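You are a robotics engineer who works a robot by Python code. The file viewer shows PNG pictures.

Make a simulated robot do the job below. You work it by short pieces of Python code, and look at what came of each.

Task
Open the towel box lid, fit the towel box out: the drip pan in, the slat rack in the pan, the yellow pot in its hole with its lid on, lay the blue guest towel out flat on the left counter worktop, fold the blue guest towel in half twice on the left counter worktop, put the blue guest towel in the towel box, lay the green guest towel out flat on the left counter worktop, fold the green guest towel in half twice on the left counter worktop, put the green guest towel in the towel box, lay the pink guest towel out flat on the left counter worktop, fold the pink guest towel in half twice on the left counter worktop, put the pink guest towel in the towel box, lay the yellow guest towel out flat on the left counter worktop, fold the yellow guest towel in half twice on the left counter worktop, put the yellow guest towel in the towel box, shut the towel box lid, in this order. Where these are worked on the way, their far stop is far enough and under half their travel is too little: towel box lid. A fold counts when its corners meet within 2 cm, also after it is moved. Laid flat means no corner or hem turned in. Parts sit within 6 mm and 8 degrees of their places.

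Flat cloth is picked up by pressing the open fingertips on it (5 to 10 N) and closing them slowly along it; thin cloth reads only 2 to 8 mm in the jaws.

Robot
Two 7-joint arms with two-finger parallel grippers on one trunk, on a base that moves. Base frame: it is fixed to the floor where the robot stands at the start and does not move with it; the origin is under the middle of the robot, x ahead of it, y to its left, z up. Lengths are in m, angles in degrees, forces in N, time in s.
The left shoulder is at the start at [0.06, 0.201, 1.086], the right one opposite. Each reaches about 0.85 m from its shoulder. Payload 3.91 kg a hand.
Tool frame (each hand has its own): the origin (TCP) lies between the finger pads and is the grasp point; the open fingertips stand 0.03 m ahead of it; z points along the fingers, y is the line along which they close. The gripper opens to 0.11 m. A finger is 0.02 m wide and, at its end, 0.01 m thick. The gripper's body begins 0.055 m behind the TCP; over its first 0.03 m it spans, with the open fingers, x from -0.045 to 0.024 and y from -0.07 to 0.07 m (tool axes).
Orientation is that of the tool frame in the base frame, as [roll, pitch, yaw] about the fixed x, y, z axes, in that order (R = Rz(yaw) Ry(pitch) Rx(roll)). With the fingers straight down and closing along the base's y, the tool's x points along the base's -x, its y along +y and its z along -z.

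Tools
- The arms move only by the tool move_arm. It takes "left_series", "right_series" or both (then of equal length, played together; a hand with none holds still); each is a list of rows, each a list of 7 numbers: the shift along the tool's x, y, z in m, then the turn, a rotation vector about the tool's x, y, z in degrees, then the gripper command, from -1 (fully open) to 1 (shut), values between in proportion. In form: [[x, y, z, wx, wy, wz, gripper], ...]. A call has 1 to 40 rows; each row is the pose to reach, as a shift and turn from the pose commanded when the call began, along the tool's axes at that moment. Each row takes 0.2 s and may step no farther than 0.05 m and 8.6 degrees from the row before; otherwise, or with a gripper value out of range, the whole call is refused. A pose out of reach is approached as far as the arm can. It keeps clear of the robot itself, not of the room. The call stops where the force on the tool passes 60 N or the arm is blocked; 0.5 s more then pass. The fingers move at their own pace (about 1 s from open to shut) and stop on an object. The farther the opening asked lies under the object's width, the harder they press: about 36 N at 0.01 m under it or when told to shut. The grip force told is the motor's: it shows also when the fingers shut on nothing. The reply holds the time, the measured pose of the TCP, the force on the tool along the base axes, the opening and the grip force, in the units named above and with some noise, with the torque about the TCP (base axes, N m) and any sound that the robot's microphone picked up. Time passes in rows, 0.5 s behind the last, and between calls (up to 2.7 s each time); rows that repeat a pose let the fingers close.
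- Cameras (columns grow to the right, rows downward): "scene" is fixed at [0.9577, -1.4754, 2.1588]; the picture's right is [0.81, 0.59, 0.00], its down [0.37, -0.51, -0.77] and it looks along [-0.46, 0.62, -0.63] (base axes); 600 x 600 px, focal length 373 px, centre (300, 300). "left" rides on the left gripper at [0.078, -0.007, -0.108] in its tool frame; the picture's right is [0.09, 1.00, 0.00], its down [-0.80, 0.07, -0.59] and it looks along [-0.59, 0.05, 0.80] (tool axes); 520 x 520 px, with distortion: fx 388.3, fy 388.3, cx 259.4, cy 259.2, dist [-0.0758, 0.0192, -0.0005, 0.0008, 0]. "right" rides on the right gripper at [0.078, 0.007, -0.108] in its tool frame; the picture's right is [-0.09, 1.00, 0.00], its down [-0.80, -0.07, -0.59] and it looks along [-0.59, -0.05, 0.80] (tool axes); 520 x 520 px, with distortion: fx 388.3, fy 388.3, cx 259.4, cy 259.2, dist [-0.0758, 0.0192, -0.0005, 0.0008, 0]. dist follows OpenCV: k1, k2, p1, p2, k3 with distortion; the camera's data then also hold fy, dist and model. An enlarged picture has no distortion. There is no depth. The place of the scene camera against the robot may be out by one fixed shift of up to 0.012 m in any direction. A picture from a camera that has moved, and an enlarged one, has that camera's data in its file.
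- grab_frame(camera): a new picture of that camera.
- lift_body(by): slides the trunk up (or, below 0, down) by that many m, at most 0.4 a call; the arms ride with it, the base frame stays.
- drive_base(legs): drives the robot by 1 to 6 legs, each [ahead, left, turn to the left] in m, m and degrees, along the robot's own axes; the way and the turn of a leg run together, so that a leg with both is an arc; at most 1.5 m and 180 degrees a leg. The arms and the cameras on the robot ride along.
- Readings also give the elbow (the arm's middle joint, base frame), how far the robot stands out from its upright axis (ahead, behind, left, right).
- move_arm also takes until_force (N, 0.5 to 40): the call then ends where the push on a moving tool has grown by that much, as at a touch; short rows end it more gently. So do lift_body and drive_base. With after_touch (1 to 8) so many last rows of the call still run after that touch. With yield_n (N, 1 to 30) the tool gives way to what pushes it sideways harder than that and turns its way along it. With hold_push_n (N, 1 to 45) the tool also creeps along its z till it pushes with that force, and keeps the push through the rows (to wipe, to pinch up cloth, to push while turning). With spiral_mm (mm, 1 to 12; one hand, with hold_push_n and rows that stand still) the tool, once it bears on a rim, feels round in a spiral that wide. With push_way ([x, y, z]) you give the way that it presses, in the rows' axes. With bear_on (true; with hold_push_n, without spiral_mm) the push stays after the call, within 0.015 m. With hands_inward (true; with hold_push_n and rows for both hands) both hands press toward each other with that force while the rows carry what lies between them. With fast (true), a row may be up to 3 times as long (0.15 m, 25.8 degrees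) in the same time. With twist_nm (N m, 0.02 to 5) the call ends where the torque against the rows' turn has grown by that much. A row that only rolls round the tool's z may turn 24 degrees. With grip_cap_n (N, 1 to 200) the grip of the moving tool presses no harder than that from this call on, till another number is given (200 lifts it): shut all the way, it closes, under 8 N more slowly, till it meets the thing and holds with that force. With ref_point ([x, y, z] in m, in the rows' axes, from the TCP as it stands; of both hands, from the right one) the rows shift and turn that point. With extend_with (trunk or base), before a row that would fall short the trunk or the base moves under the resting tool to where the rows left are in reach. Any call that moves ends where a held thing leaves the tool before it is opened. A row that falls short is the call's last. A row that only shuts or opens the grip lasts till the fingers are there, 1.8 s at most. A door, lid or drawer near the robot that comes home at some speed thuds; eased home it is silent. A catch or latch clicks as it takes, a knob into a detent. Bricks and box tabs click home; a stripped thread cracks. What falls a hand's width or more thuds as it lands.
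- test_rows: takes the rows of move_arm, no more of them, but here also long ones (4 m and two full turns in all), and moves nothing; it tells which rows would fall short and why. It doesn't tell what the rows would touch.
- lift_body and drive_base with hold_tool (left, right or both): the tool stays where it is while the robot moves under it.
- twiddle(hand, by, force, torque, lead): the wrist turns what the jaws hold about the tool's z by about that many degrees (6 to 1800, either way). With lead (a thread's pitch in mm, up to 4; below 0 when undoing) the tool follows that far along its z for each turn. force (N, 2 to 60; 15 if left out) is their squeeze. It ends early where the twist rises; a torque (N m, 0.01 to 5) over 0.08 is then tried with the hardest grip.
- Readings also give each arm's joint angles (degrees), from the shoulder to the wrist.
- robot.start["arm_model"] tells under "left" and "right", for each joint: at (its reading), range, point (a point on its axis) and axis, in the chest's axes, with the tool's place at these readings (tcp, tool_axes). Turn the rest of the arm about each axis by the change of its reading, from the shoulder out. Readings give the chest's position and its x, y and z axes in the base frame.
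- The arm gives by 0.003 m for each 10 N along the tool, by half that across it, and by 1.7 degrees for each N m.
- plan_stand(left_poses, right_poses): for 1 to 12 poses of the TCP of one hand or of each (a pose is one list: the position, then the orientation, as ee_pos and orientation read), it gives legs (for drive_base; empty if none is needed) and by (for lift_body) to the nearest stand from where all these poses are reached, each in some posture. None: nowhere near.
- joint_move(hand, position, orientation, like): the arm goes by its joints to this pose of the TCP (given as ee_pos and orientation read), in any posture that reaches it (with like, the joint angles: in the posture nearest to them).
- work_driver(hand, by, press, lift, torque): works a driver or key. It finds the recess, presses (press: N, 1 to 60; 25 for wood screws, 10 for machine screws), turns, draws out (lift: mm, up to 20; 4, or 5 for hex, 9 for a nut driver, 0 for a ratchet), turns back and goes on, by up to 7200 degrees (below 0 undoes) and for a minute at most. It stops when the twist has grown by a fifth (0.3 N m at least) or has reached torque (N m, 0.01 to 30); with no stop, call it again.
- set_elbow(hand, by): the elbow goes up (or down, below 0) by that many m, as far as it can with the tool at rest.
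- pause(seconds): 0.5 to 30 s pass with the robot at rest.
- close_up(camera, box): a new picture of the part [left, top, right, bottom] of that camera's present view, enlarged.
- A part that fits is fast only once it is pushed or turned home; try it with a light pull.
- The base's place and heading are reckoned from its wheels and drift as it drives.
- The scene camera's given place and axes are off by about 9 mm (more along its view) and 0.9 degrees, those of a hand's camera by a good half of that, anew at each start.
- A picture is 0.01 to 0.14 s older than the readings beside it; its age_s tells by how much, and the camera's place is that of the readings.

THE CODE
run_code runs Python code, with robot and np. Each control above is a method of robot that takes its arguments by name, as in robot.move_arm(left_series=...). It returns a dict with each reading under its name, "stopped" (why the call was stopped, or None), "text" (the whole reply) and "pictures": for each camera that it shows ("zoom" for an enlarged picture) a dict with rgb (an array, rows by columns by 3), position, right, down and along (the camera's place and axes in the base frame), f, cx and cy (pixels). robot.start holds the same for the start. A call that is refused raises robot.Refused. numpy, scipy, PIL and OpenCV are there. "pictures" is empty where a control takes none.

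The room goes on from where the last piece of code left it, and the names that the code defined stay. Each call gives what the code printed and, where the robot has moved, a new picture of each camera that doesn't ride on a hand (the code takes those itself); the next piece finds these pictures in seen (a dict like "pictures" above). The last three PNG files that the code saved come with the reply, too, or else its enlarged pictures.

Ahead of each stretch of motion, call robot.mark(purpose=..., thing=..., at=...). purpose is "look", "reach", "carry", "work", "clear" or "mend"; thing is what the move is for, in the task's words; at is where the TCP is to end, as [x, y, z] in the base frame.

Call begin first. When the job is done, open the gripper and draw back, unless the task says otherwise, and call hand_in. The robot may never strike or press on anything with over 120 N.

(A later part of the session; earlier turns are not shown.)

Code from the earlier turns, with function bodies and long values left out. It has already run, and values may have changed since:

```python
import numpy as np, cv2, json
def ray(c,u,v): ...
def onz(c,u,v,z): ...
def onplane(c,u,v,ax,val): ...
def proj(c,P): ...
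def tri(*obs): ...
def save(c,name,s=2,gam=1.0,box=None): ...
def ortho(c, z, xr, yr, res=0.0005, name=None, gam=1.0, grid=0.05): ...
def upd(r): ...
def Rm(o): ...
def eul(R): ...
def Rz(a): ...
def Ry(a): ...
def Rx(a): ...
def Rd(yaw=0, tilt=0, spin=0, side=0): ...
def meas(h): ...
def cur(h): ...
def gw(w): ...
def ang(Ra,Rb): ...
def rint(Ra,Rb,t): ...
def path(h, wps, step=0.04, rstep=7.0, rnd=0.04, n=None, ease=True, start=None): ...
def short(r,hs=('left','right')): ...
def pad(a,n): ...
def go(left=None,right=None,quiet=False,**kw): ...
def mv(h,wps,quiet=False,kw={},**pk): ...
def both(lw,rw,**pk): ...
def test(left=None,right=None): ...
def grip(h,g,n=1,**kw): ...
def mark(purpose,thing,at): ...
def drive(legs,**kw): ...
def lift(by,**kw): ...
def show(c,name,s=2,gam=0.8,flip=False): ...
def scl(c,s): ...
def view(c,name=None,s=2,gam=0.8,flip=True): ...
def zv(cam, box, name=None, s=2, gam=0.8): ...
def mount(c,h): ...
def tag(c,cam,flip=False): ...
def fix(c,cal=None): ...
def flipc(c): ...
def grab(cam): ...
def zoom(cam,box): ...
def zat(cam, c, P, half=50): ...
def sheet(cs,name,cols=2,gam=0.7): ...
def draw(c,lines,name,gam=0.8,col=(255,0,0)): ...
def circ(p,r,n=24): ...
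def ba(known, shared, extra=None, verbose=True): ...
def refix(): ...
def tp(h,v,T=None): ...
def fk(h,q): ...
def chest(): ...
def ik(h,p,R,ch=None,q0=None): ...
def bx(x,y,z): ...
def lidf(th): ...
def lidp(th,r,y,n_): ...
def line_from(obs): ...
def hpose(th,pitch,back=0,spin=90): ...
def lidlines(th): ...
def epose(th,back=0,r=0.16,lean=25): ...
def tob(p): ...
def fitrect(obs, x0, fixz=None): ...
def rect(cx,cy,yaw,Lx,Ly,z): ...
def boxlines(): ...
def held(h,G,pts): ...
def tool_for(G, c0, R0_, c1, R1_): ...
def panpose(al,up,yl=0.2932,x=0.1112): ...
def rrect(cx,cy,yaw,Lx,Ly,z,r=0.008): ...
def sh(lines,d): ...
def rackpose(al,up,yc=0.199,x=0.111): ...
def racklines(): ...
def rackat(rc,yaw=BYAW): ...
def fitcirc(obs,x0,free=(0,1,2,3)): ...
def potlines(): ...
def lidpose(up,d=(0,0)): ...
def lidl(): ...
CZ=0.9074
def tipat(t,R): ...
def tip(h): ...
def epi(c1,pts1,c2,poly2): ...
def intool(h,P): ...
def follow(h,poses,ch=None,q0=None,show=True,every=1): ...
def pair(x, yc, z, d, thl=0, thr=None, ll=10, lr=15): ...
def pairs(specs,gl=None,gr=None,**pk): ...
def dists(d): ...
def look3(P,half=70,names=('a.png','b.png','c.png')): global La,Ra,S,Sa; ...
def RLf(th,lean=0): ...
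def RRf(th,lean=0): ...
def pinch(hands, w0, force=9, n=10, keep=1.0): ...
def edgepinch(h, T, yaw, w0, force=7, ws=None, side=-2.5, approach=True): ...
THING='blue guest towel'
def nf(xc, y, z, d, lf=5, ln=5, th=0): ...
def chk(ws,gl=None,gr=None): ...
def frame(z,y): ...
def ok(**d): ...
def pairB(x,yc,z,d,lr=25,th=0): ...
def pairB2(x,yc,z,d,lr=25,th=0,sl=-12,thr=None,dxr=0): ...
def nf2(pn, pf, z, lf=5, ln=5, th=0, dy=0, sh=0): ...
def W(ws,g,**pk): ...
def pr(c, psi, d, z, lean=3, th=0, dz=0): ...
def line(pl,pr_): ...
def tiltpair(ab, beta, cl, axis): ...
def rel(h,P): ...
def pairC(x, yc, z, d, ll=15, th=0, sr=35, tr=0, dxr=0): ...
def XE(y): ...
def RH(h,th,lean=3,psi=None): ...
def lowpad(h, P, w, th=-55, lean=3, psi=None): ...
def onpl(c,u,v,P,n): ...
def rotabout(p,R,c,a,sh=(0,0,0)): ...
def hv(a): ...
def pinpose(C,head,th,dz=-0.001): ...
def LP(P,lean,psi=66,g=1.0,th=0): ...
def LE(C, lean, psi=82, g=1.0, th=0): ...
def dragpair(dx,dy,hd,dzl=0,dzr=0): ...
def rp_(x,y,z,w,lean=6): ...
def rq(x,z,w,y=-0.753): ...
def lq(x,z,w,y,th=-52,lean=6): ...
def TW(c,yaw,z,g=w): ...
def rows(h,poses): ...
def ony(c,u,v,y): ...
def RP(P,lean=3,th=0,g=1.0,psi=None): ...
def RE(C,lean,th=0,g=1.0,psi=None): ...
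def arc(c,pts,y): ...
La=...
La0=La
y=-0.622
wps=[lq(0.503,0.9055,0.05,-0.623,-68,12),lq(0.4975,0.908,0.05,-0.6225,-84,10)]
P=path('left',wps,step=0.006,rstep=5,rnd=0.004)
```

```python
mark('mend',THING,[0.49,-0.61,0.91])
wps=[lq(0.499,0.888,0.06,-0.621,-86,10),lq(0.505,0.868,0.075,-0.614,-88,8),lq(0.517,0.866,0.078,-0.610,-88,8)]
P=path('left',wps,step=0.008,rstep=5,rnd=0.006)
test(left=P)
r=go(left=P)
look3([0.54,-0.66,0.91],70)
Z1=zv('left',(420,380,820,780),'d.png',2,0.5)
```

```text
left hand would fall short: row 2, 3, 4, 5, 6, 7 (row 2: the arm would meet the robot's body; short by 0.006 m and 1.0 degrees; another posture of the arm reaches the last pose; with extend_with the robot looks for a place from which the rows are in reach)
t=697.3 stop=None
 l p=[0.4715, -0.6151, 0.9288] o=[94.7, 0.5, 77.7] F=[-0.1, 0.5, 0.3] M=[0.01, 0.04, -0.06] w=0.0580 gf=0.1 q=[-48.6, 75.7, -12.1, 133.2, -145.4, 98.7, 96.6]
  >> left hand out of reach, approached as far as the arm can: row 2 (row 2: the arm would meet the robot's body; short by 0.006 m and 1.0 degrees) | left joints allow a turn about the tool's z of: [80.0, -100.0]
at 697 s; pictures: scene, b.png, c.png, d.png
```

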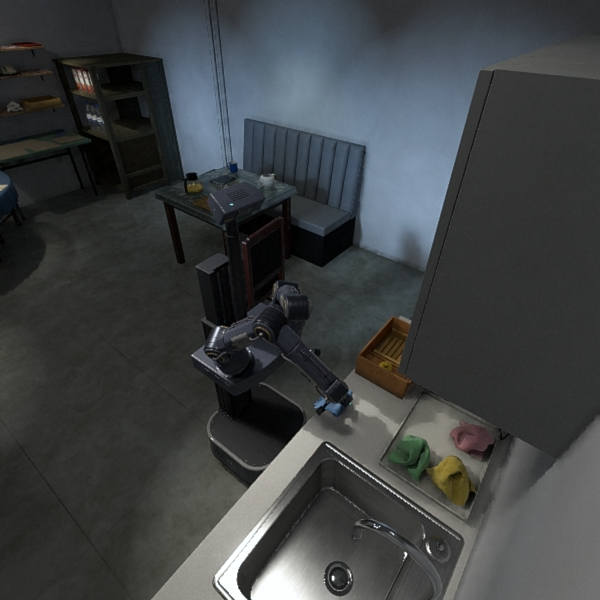

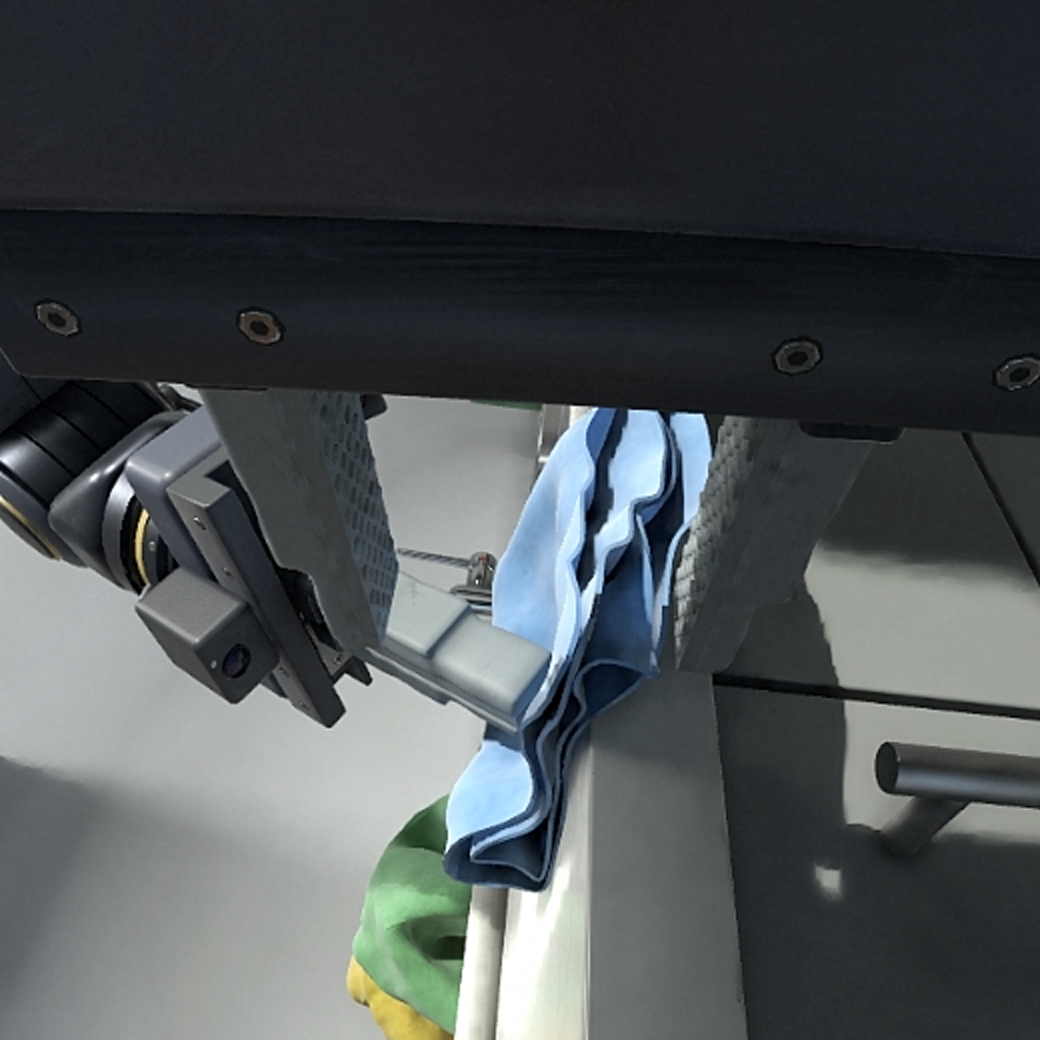

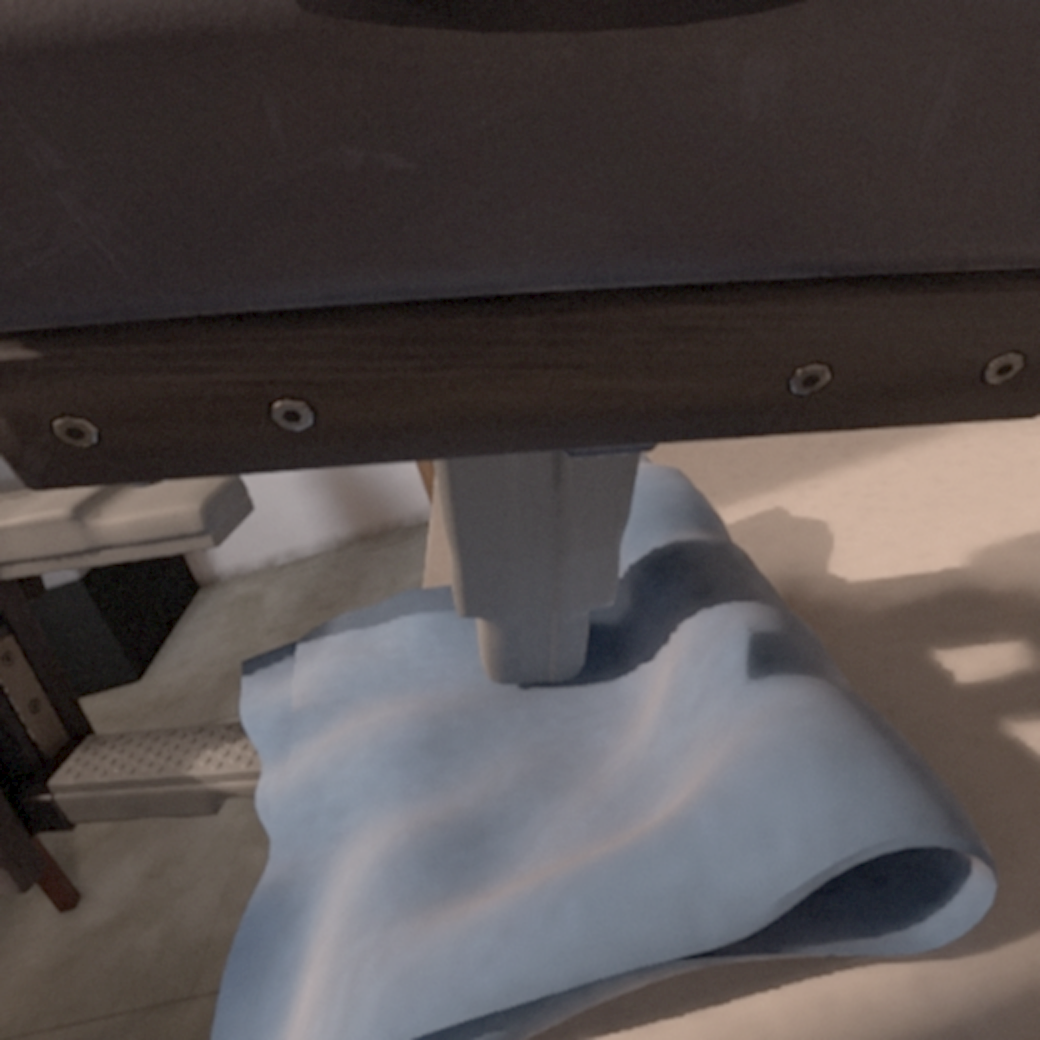

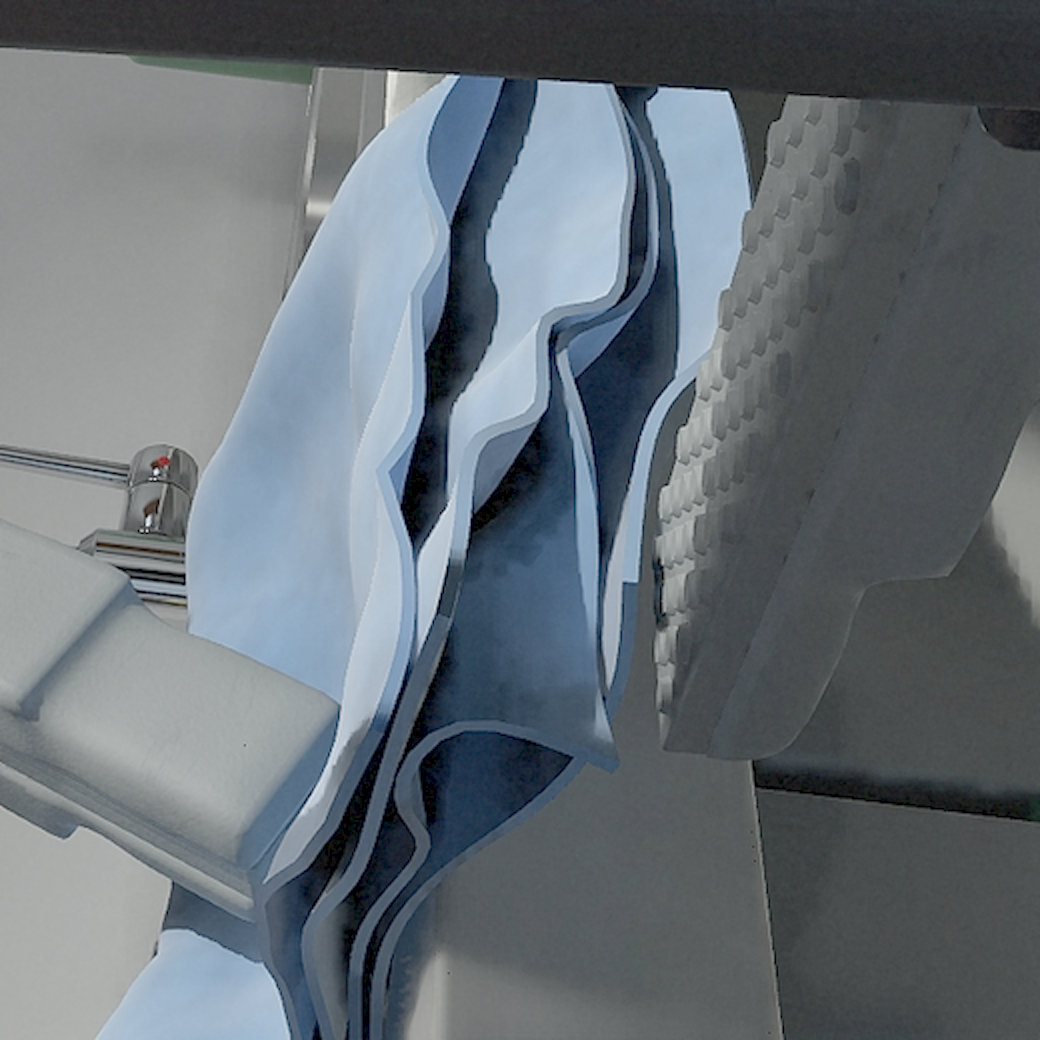

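```python
print(tip('left'),cur('left')[1])
for yy in(-0.612,-0.616,-0.62): print(yy,[ony(Z1,u,v,yy)[[0,2]] for u,v in((615,768),(632,582),(440,618))])
for th in(-90,-100,-110):
    for lean in (25,35,45):
        wps=[lq(0.497,0.897,0.058,-0.621,-84,lean),lq(0.500,0.872,0.07,-0.617,th,lean),lq(0.514,0.872,0.07,-0.614,th,lean),lq(0.514,0.90,0.05,-0.614,th,lean)]
        print(th,lean,end=' '); test(left=path('left',wps))
```

```text
[ 0.5007 -0.6215  0.9263] [[ 0.213   0.0819  0.9736]
 [ 0.977  -0.009  -0.213 ]
 [-0.0087  0.9966 -0.0819]]
-0.612 [array([0.502 , 0.9006]), array([0.4812, 0.904 ]), array([0.4875, 0.9166])]
-0.616 [array([0.5071, 0.8992]), array([0.4854, 0.9028]), array([0.492 , 0.9159])]
-0.62 [array([0.5122, 0.8978]), array([0.4896, 0.9016]), array([0.4964, 0.9152])]
-90 25 every row is in reach
-90 35 left hand would fall short: row 4 (row 4: the arm would meet the other arm; short by 0.002 m and 5.0 degrees; another posture of the arm reaches the last pose; with extend_with the robot looks for a place from which the rows are in reach)
-90 45 left hand would fall short: row 4, 5, 6, 7, 8 (row 4: the arm would meet the other arm; short by 0.003 m and 7.0 degrees; another posture of the arm reaches the last pose; with extend_with the robot looks for a place from which the rows are in reach)
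-100 25 every row is in reach
-100 35 left hand would fall short: row 4 (row 4: the arm would meet the other arm; short by 0.004 m and 6.0 degrees; another posture of the arm reaches the last pose; with extend_with the robot looks for a place from which the rows are in reach)
-100 45 left hand would fall short: row 4, 5, 6, 7, 8, 9, 10 (row 4: the arm would meet the other arm; short by 0.003 m and 5.0 degrees; another posture of the arm reaches the last pose; with extend_with the robot looks for a place from which the rows are in reach)
-110 25 every row is in reach
-110 35 left hand would fall short: row 4, 9 (row 4: the arm would meet the other arm; short by 0.003 m and 5.0 degrees; another posture of the arm reaches the last pose; with extend_with the robot looks for a place from which the rows are in reach)
-110 45 left hand would fall short: row 4, 5, 6, 8, 9, 10, 11 (row 4: the arm would meet the other arm; short by 0.003 m and 6.0 degrees; another posture of the arm reaches the last pose; with extend_with the robot looks for a place from which the rows are in reach)
at 697 s; pictures: scene
```

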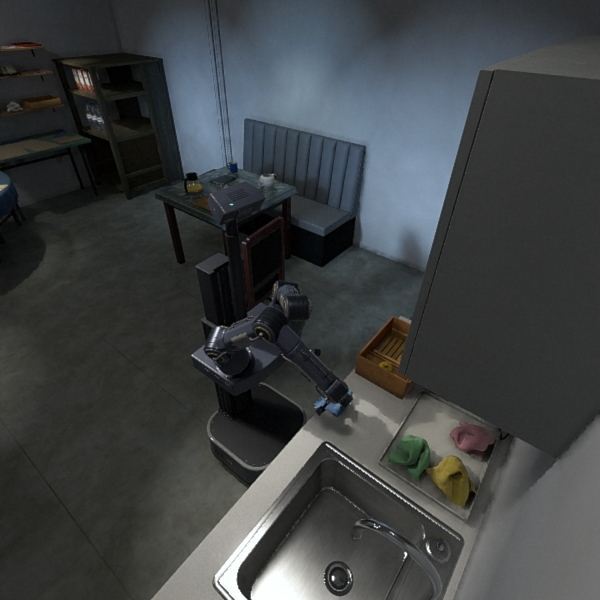

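```python
print(tri((La0,620,779),(La,885,768)))
th=-104;lean=25
wps=[lq(0.496,0.893,0.06,-0.621,-86,lean),lq(0.498,0.873,0.07,-0.617,th,lean),lq(0.514,0.874,0.07,-0.614,th,lean)]
P=path('left',wps,step=0.008,rstep=6,rnd=0.006)
rr=test(left=P)
if 'every row' in rr['text']:
    r=go(left=P)
    look3([0.54,-0.66,0.91],70)
    Z1=zv('left',(420,380,820,780),'d.png',2,0.5)
```

```text
(array([ 0.5242, -0.6126,  0.8438]), [0.0009, 0.0009])
every row is in reach
t=700.0 stop=None
 l p=[0.4794, -0.6006, 0.9012] o=[77.1, -5.5, 63.3] F=[-0.6, 0.6, 0.5] M=[0.06, 0.07, -0.04] w=0.0709 gf=0.1 q=[-63.5, 109.1, -37.7, 124.0, -135.9, 110.3, 130.1]
  >> left joints allow a turn about the tool's z of: [10.0, -50.0]
at 700 s; pictures: scene, b.png, c.png, d.png
```

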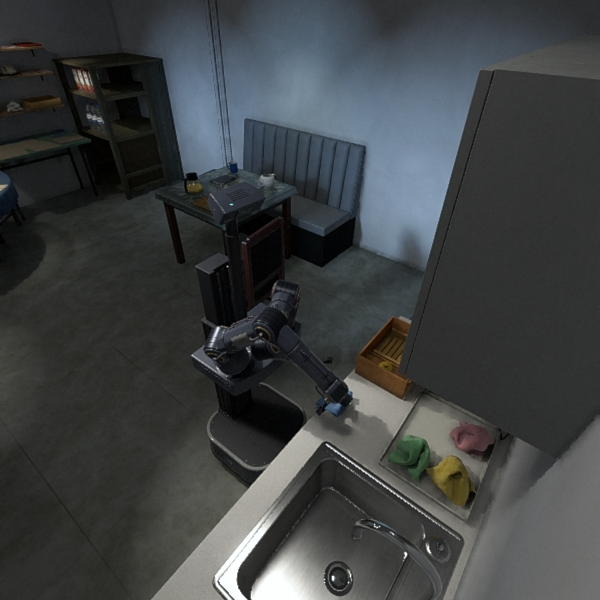

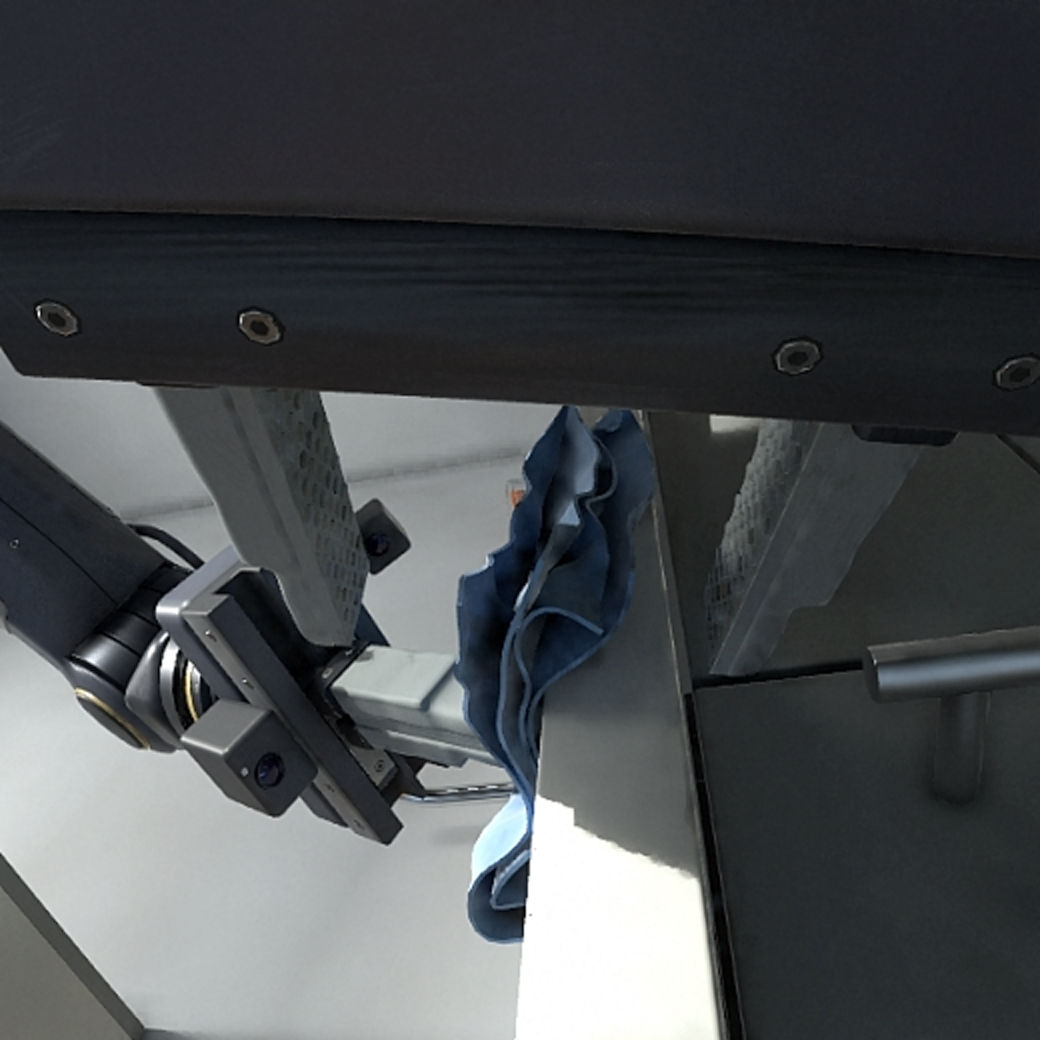

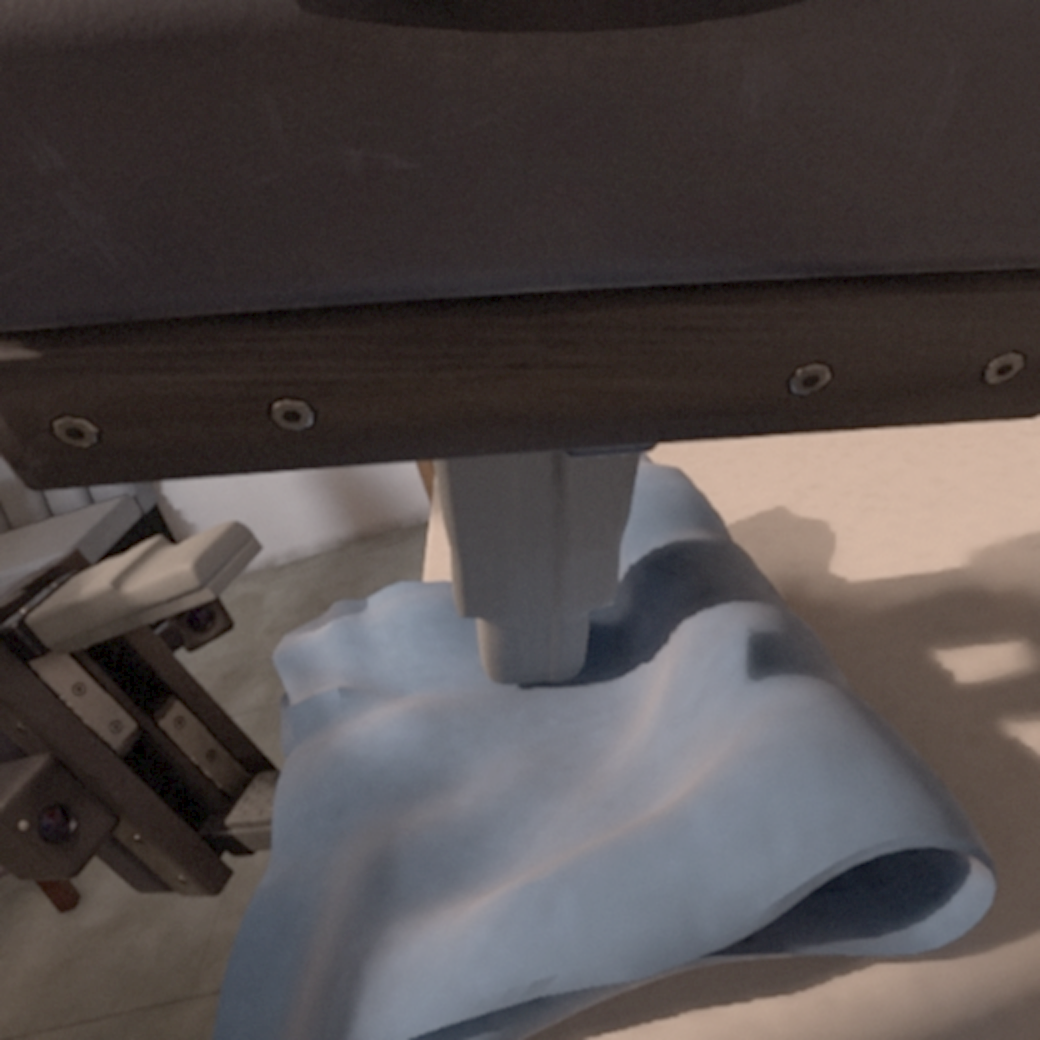

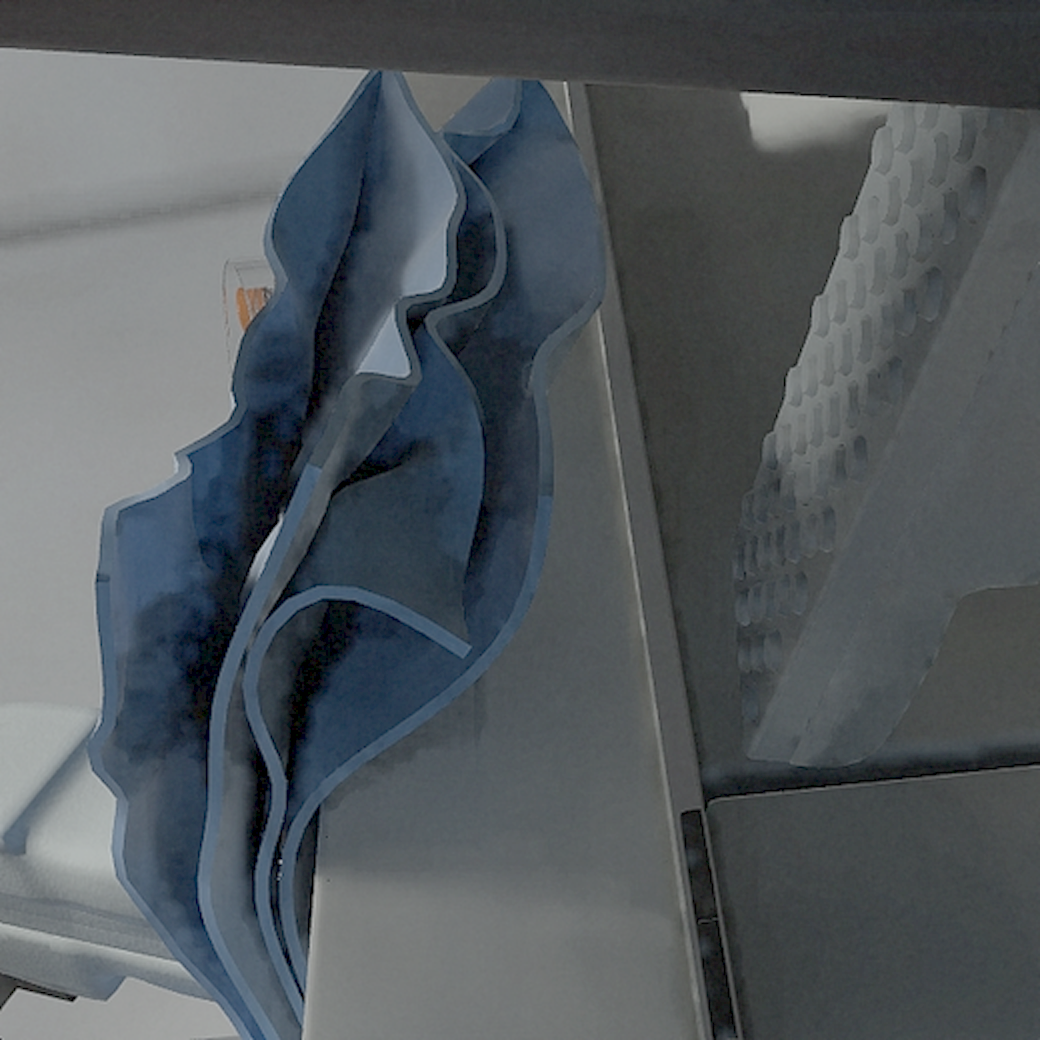

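```python
for yy in(-0.610,-0.614,-0.618): print(yy,[ony(Z1,u,v,yy)[[0,2]] for u,v in((100,578),(312,466),(468,652),(545,497),(320,592),(250,690),(290,860))])
p0,R0=cur('left'); t0=tip('left'); n=R0[:,1]*np.sign(R0[2,1])
lo=t0-n*0.0355
print(lo,lo+0.01*R0[:,0],lo-0.01*R0[:,0],proj(Z1,[lo+0.01*R0[:,0],lo-0.01*R0[:,0]]))
print(proj(Z1,[[XE(yy),yy,CZ] for yy in(-0.6,-0.61,-0.62,-0.63)]))
Z2=zv('left',(500,540,680,720),'e.png',2,0.45)
```

```text
-0.61 [array([0.4964, 0.9208]), array([0.489 , 0.9026]), array([0.507 , 0.8938]), array([0.4942, 0.886 ]), array([0.5   , 0.9041]), array([0.5082, 0.9113]), array([0.5254, 0.9114])]
-0.614 [array([0.4988, 0.922 ]), array([0.4912, 0.9033]), array([0.5097, 0.8942]), array([0.4965, 0.8862]), array([0.5025, 0.9049]), array([0.511 , 0.9123]), array([0.5287, 0.9124])]
-0.618 [array([0.5011, 0.9233]), array([0.4933, 0.904 ]), array([0.5124, 0.8946]), array([0.4988, 0.8864]), array([0.505 , 0.9056]), array([0.5138, 0.9132]), array([0.532 , 0.9134])]
[ 0.5138 -0.6147  0.8734] [ 0.5183 -0.6058  0.8744] [ 0.5094 -0.6235  0.8724] [[742.7552 777.5716]
 [731.0178 552.218 ]]
[[334.1324 955.8369]
 [340.525  866.2777]
 [346.2708 785.779 ]
 [351.4634 713.0322]]
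at 700 s; pictures: e.png
```

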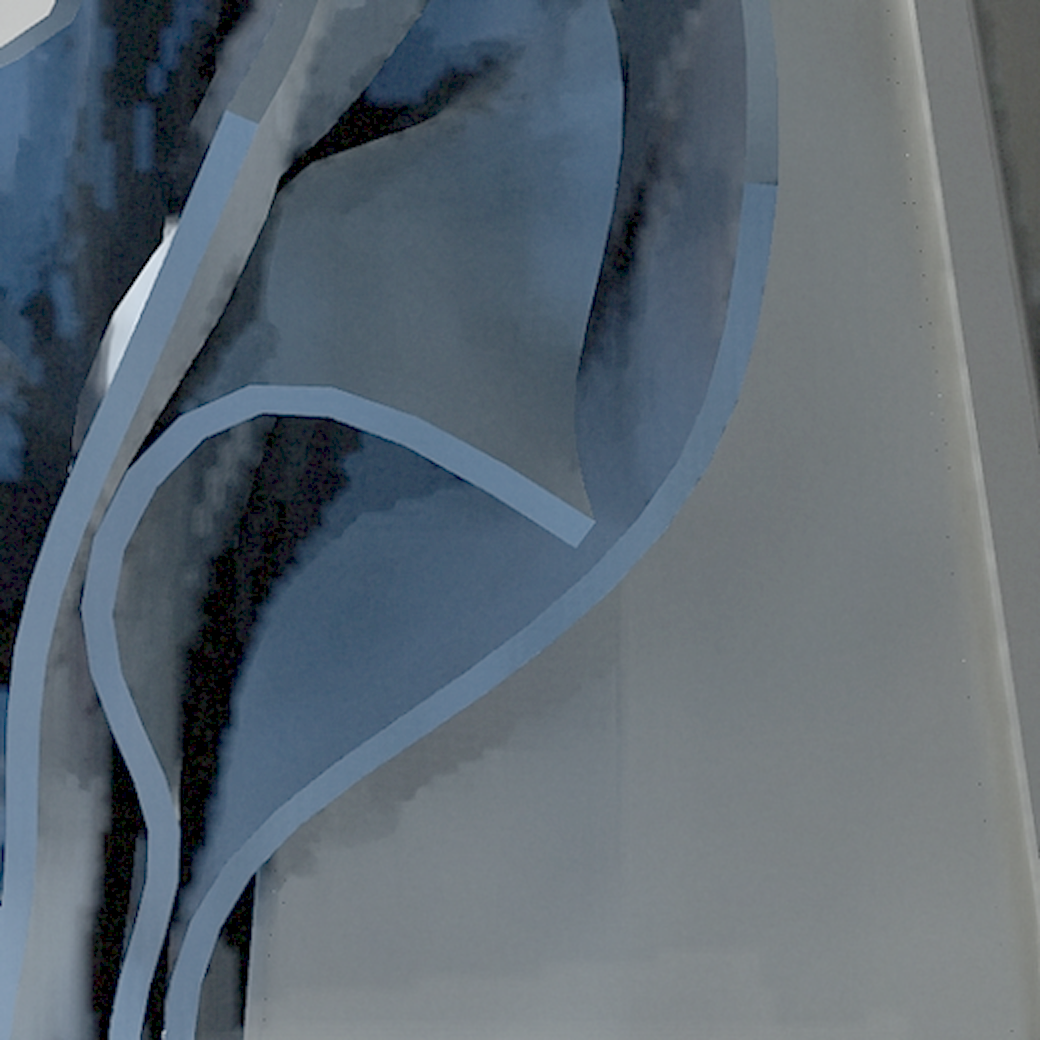

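```python
y=-0.618;th=-98;lean=24
wps=[lq(0.482,0.875,0.065,y,-102,lean),lq(0.480,0.8995,0.05,y,th,lean),lq(0.4965,0.8995,0.05,y,th,lean)]
P=path('left',wps,step=0.008,rstep=6,rnd=0.005)
rr=test(left=P)
if 'every row' in rr['text']:
    r=go(left=P)
    look3([0.54,-0.66,0.91],70)
    Z1=zv('left',(480,480,780,780),'d.png',2,0.5)
```

```text
left hand would fall short: row 3, 4, 5, 6, 7, 8, 9 (row 3: the arm would meet the robot's body; short by 0.007 m and 0.0 degrees; another posture of the arm reaches the last pose; with extend_with the robot looks for a place from which the rows are in reach)
at 700 s; pictures: scene
```

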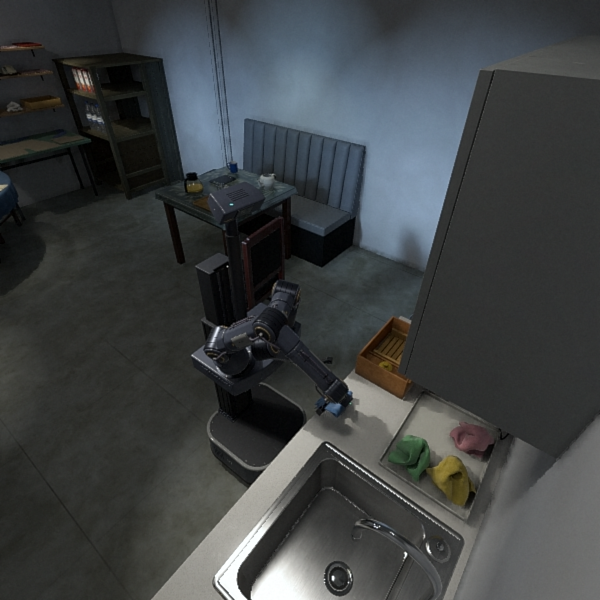

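```python
y=-0.618;th=-96;lean=24
wps=[lq(0.503,0.875,0.065,-0.596,-100,lean),lq(0.497,0.8985,0.05,-0.596,th,lean),lq(0.4945,0.8985,0.05,y,th,lean)]
P=path('left',wps,step=0.008,rstep=6,rnd=0.005)
rr=test(left=P)
if 'every row' in rr['text']:
    r=go(left=P)
    look3([0.54,-0.66,0.91],70)
    Z1=zv('left',(480,480,780,780),'d.png',2,0.5)
```

```text
left hand would fall short: row 8, 9 (row 8: the arm would meet the robot's body; short by 0.009 m and 0.0 degrees; the last pose is in reach with the trunk moved by -0.05 m; with extend_with the robot looks for a place from which the rows are in reach)
at 700 s; pictures: scene
```

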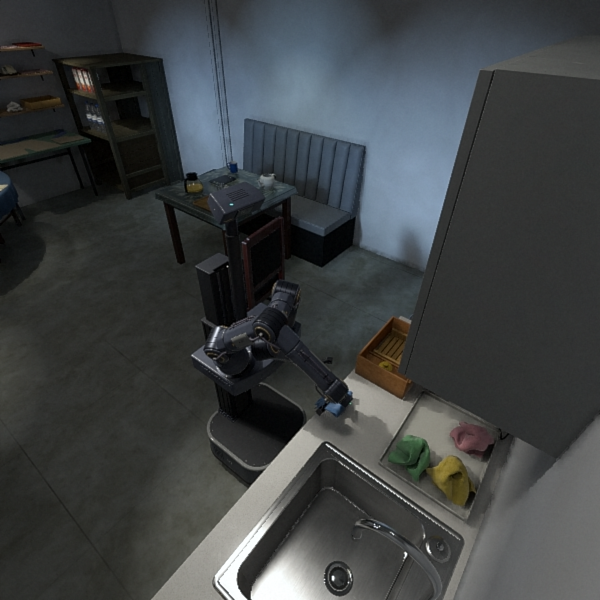

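```python
for th,lean in((-90,24),(-90,30),(-96,30),(-96,36),(-84,28)):
    wps=[lq(0.503,0.875,0.065,-0.596,-100,lean),lq(0.497,0.8985,0.05,-0.596,th,lean),lq(0.4945,0.8985,0.05,y,th,lean),lq(0.496,0.884,0.06,y,th,lean),lq(0.509,0.886,0.06,y,th,lean),lq(0.509,0.895,0.05,y,th,lean),lq(0.494,0.905,0.04,y,th,lean)]
    print(th,lean,end=' ');rr=test(left=path('left',wps,step=0.008,rstep=6,rnd=0.005))
```

```text
-90 24 every row is in reach
-90 30 every row is in reach
-96 30 every row is in reach
-96 36 every row is in reach
-84 28 every row is in reach
at 700 s; pictures: scene
```

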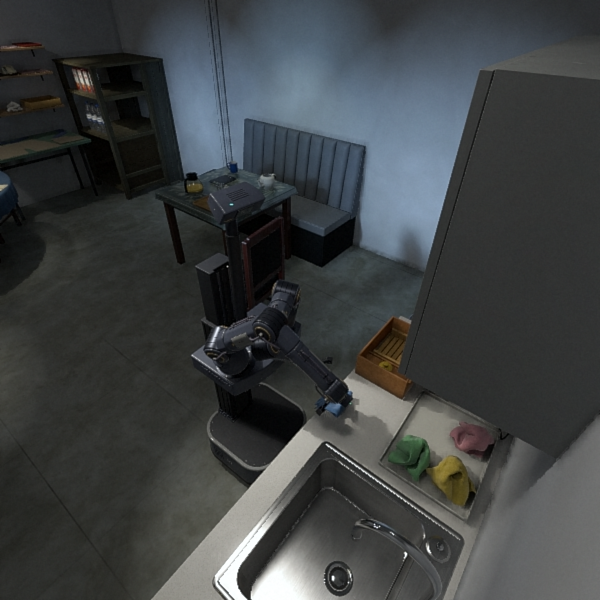

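```python
th,lean=-90,26
wps=[lq(0.503,0.875,0.065,-0.596,-100,lean),lq(0.497,0.8985,0.05,-0.596,th,lean),lq(0.495,0.8985,0.05,y,th,lean)]
r=go(left=path('left',wps,step=0.008,rstep=6,rnd=0.005))
look3([0.54,-0.66,0.91],70)
Z1=zv('left',(480,480,780,780),'d.png',2,0.5)
```

```text
t=702.8 stop=None
 l p=[0.4681, -0.6041, 0.9234] o=[89.9, 0.0, 61.9] F=[-0.2, 0.7, 0.5] M=[0.06, 0.06, -0.07] w=0.0500 gf=0.1 q=[-61.8, 93.5, -36.3, 135.1, -154.1, 105.1, 125.8]
  >> left joints allow a turn about the tool's z of: [0.0, -60.0]
at 703 s; pictures: scene, b.png, c.png, d.png
```

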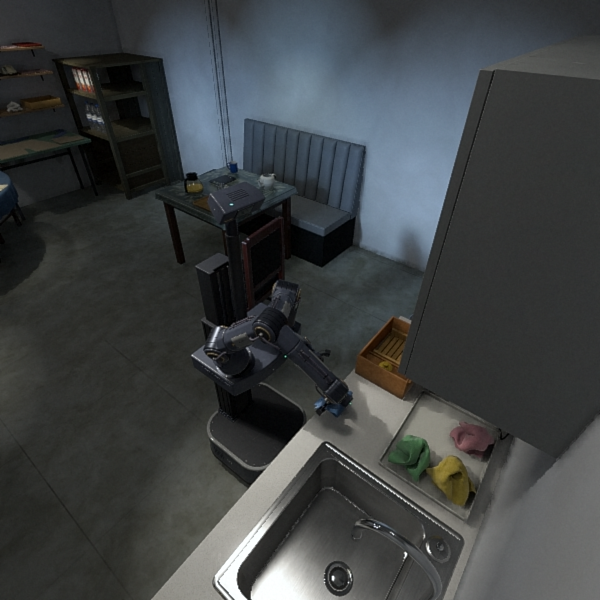

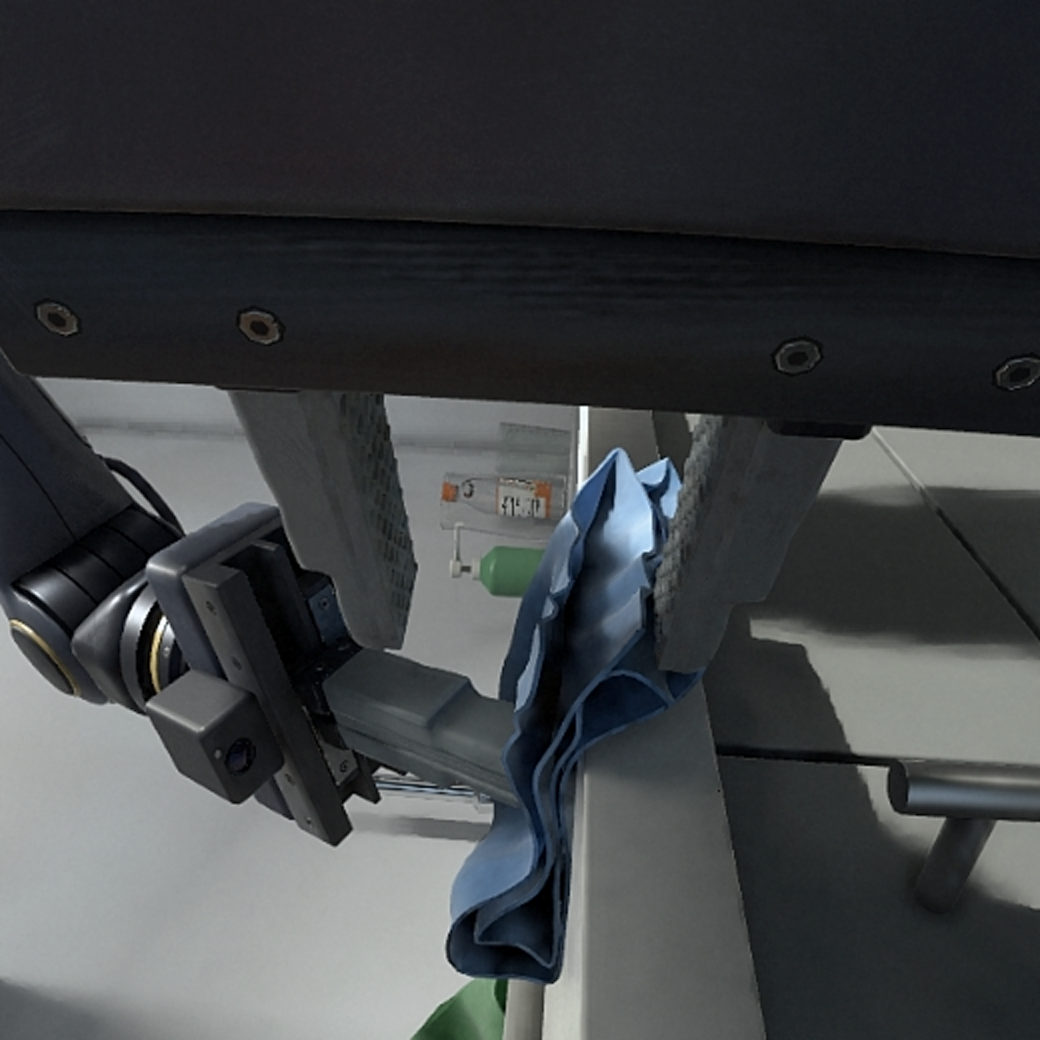

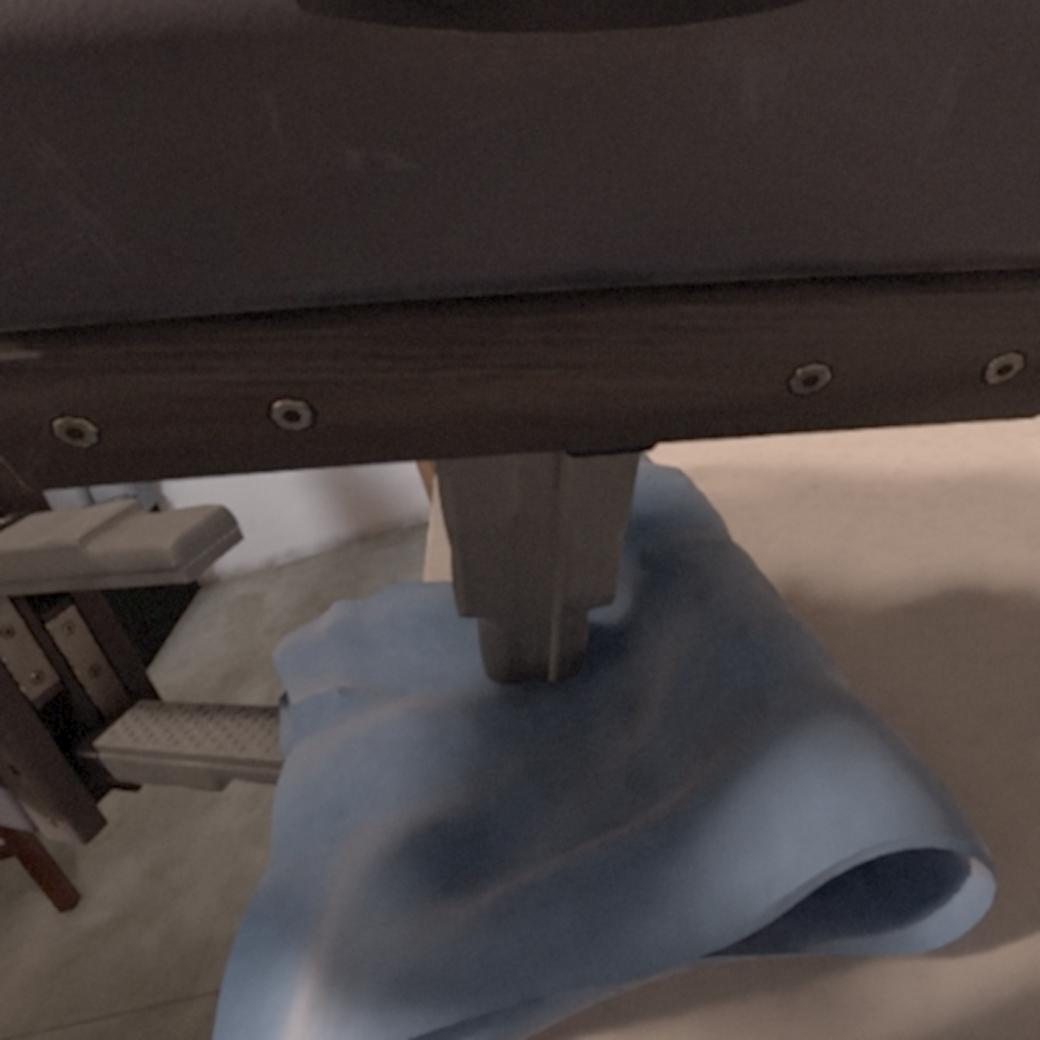

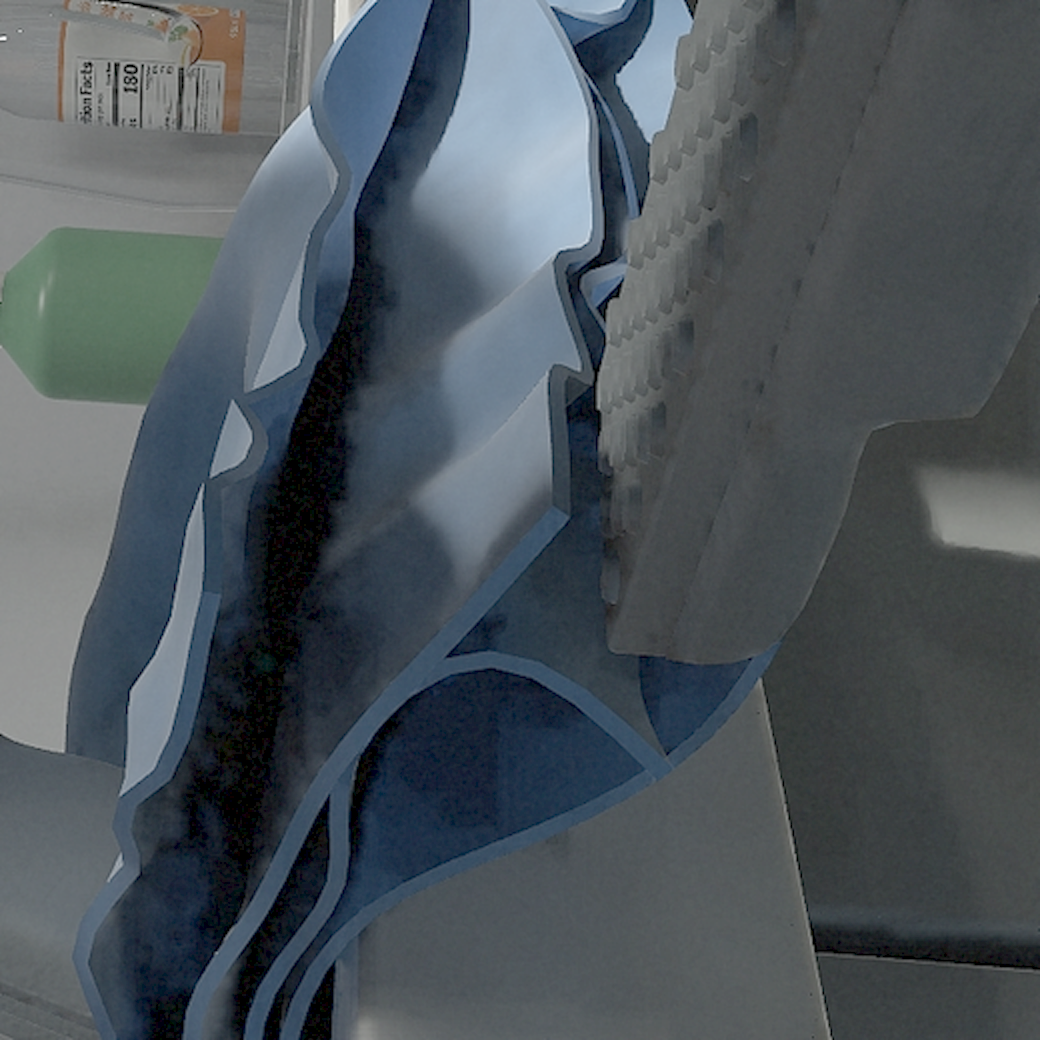

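```python
wps=[lq(0.4965,0.888,0.06,y,th,lean),lq(0.499,0.883,0.06,y,th,lean),lq(0.508,0.883,0.06,y,th,lean)]
r=go(left=path('left',wps,step=0.006,rstep=6,rnd=0.003))
look3([0.54,-0.66,0.91],70)
Z1=zv('left',(480,480,780,780),'d.png',2,0.5)
```

```text
t=704.0 stop=None
 l p=[0.4813, -0.6039, 0.913] o=[89.9, 0.0, 61.9] F=[-0.4, 0.8, 0.0] M=[0.01, 0.0, -0.06] w=0.0598 gf=0.1 q=[-62.8, 97.0, -39.1, 132.1, -153.2, 102.5, 129.2]
  >> left joints allow a turn about the tool's z of: [0.0, -60.0]
at 704 s; pictures: scene, b.png, c.png, d.png
```

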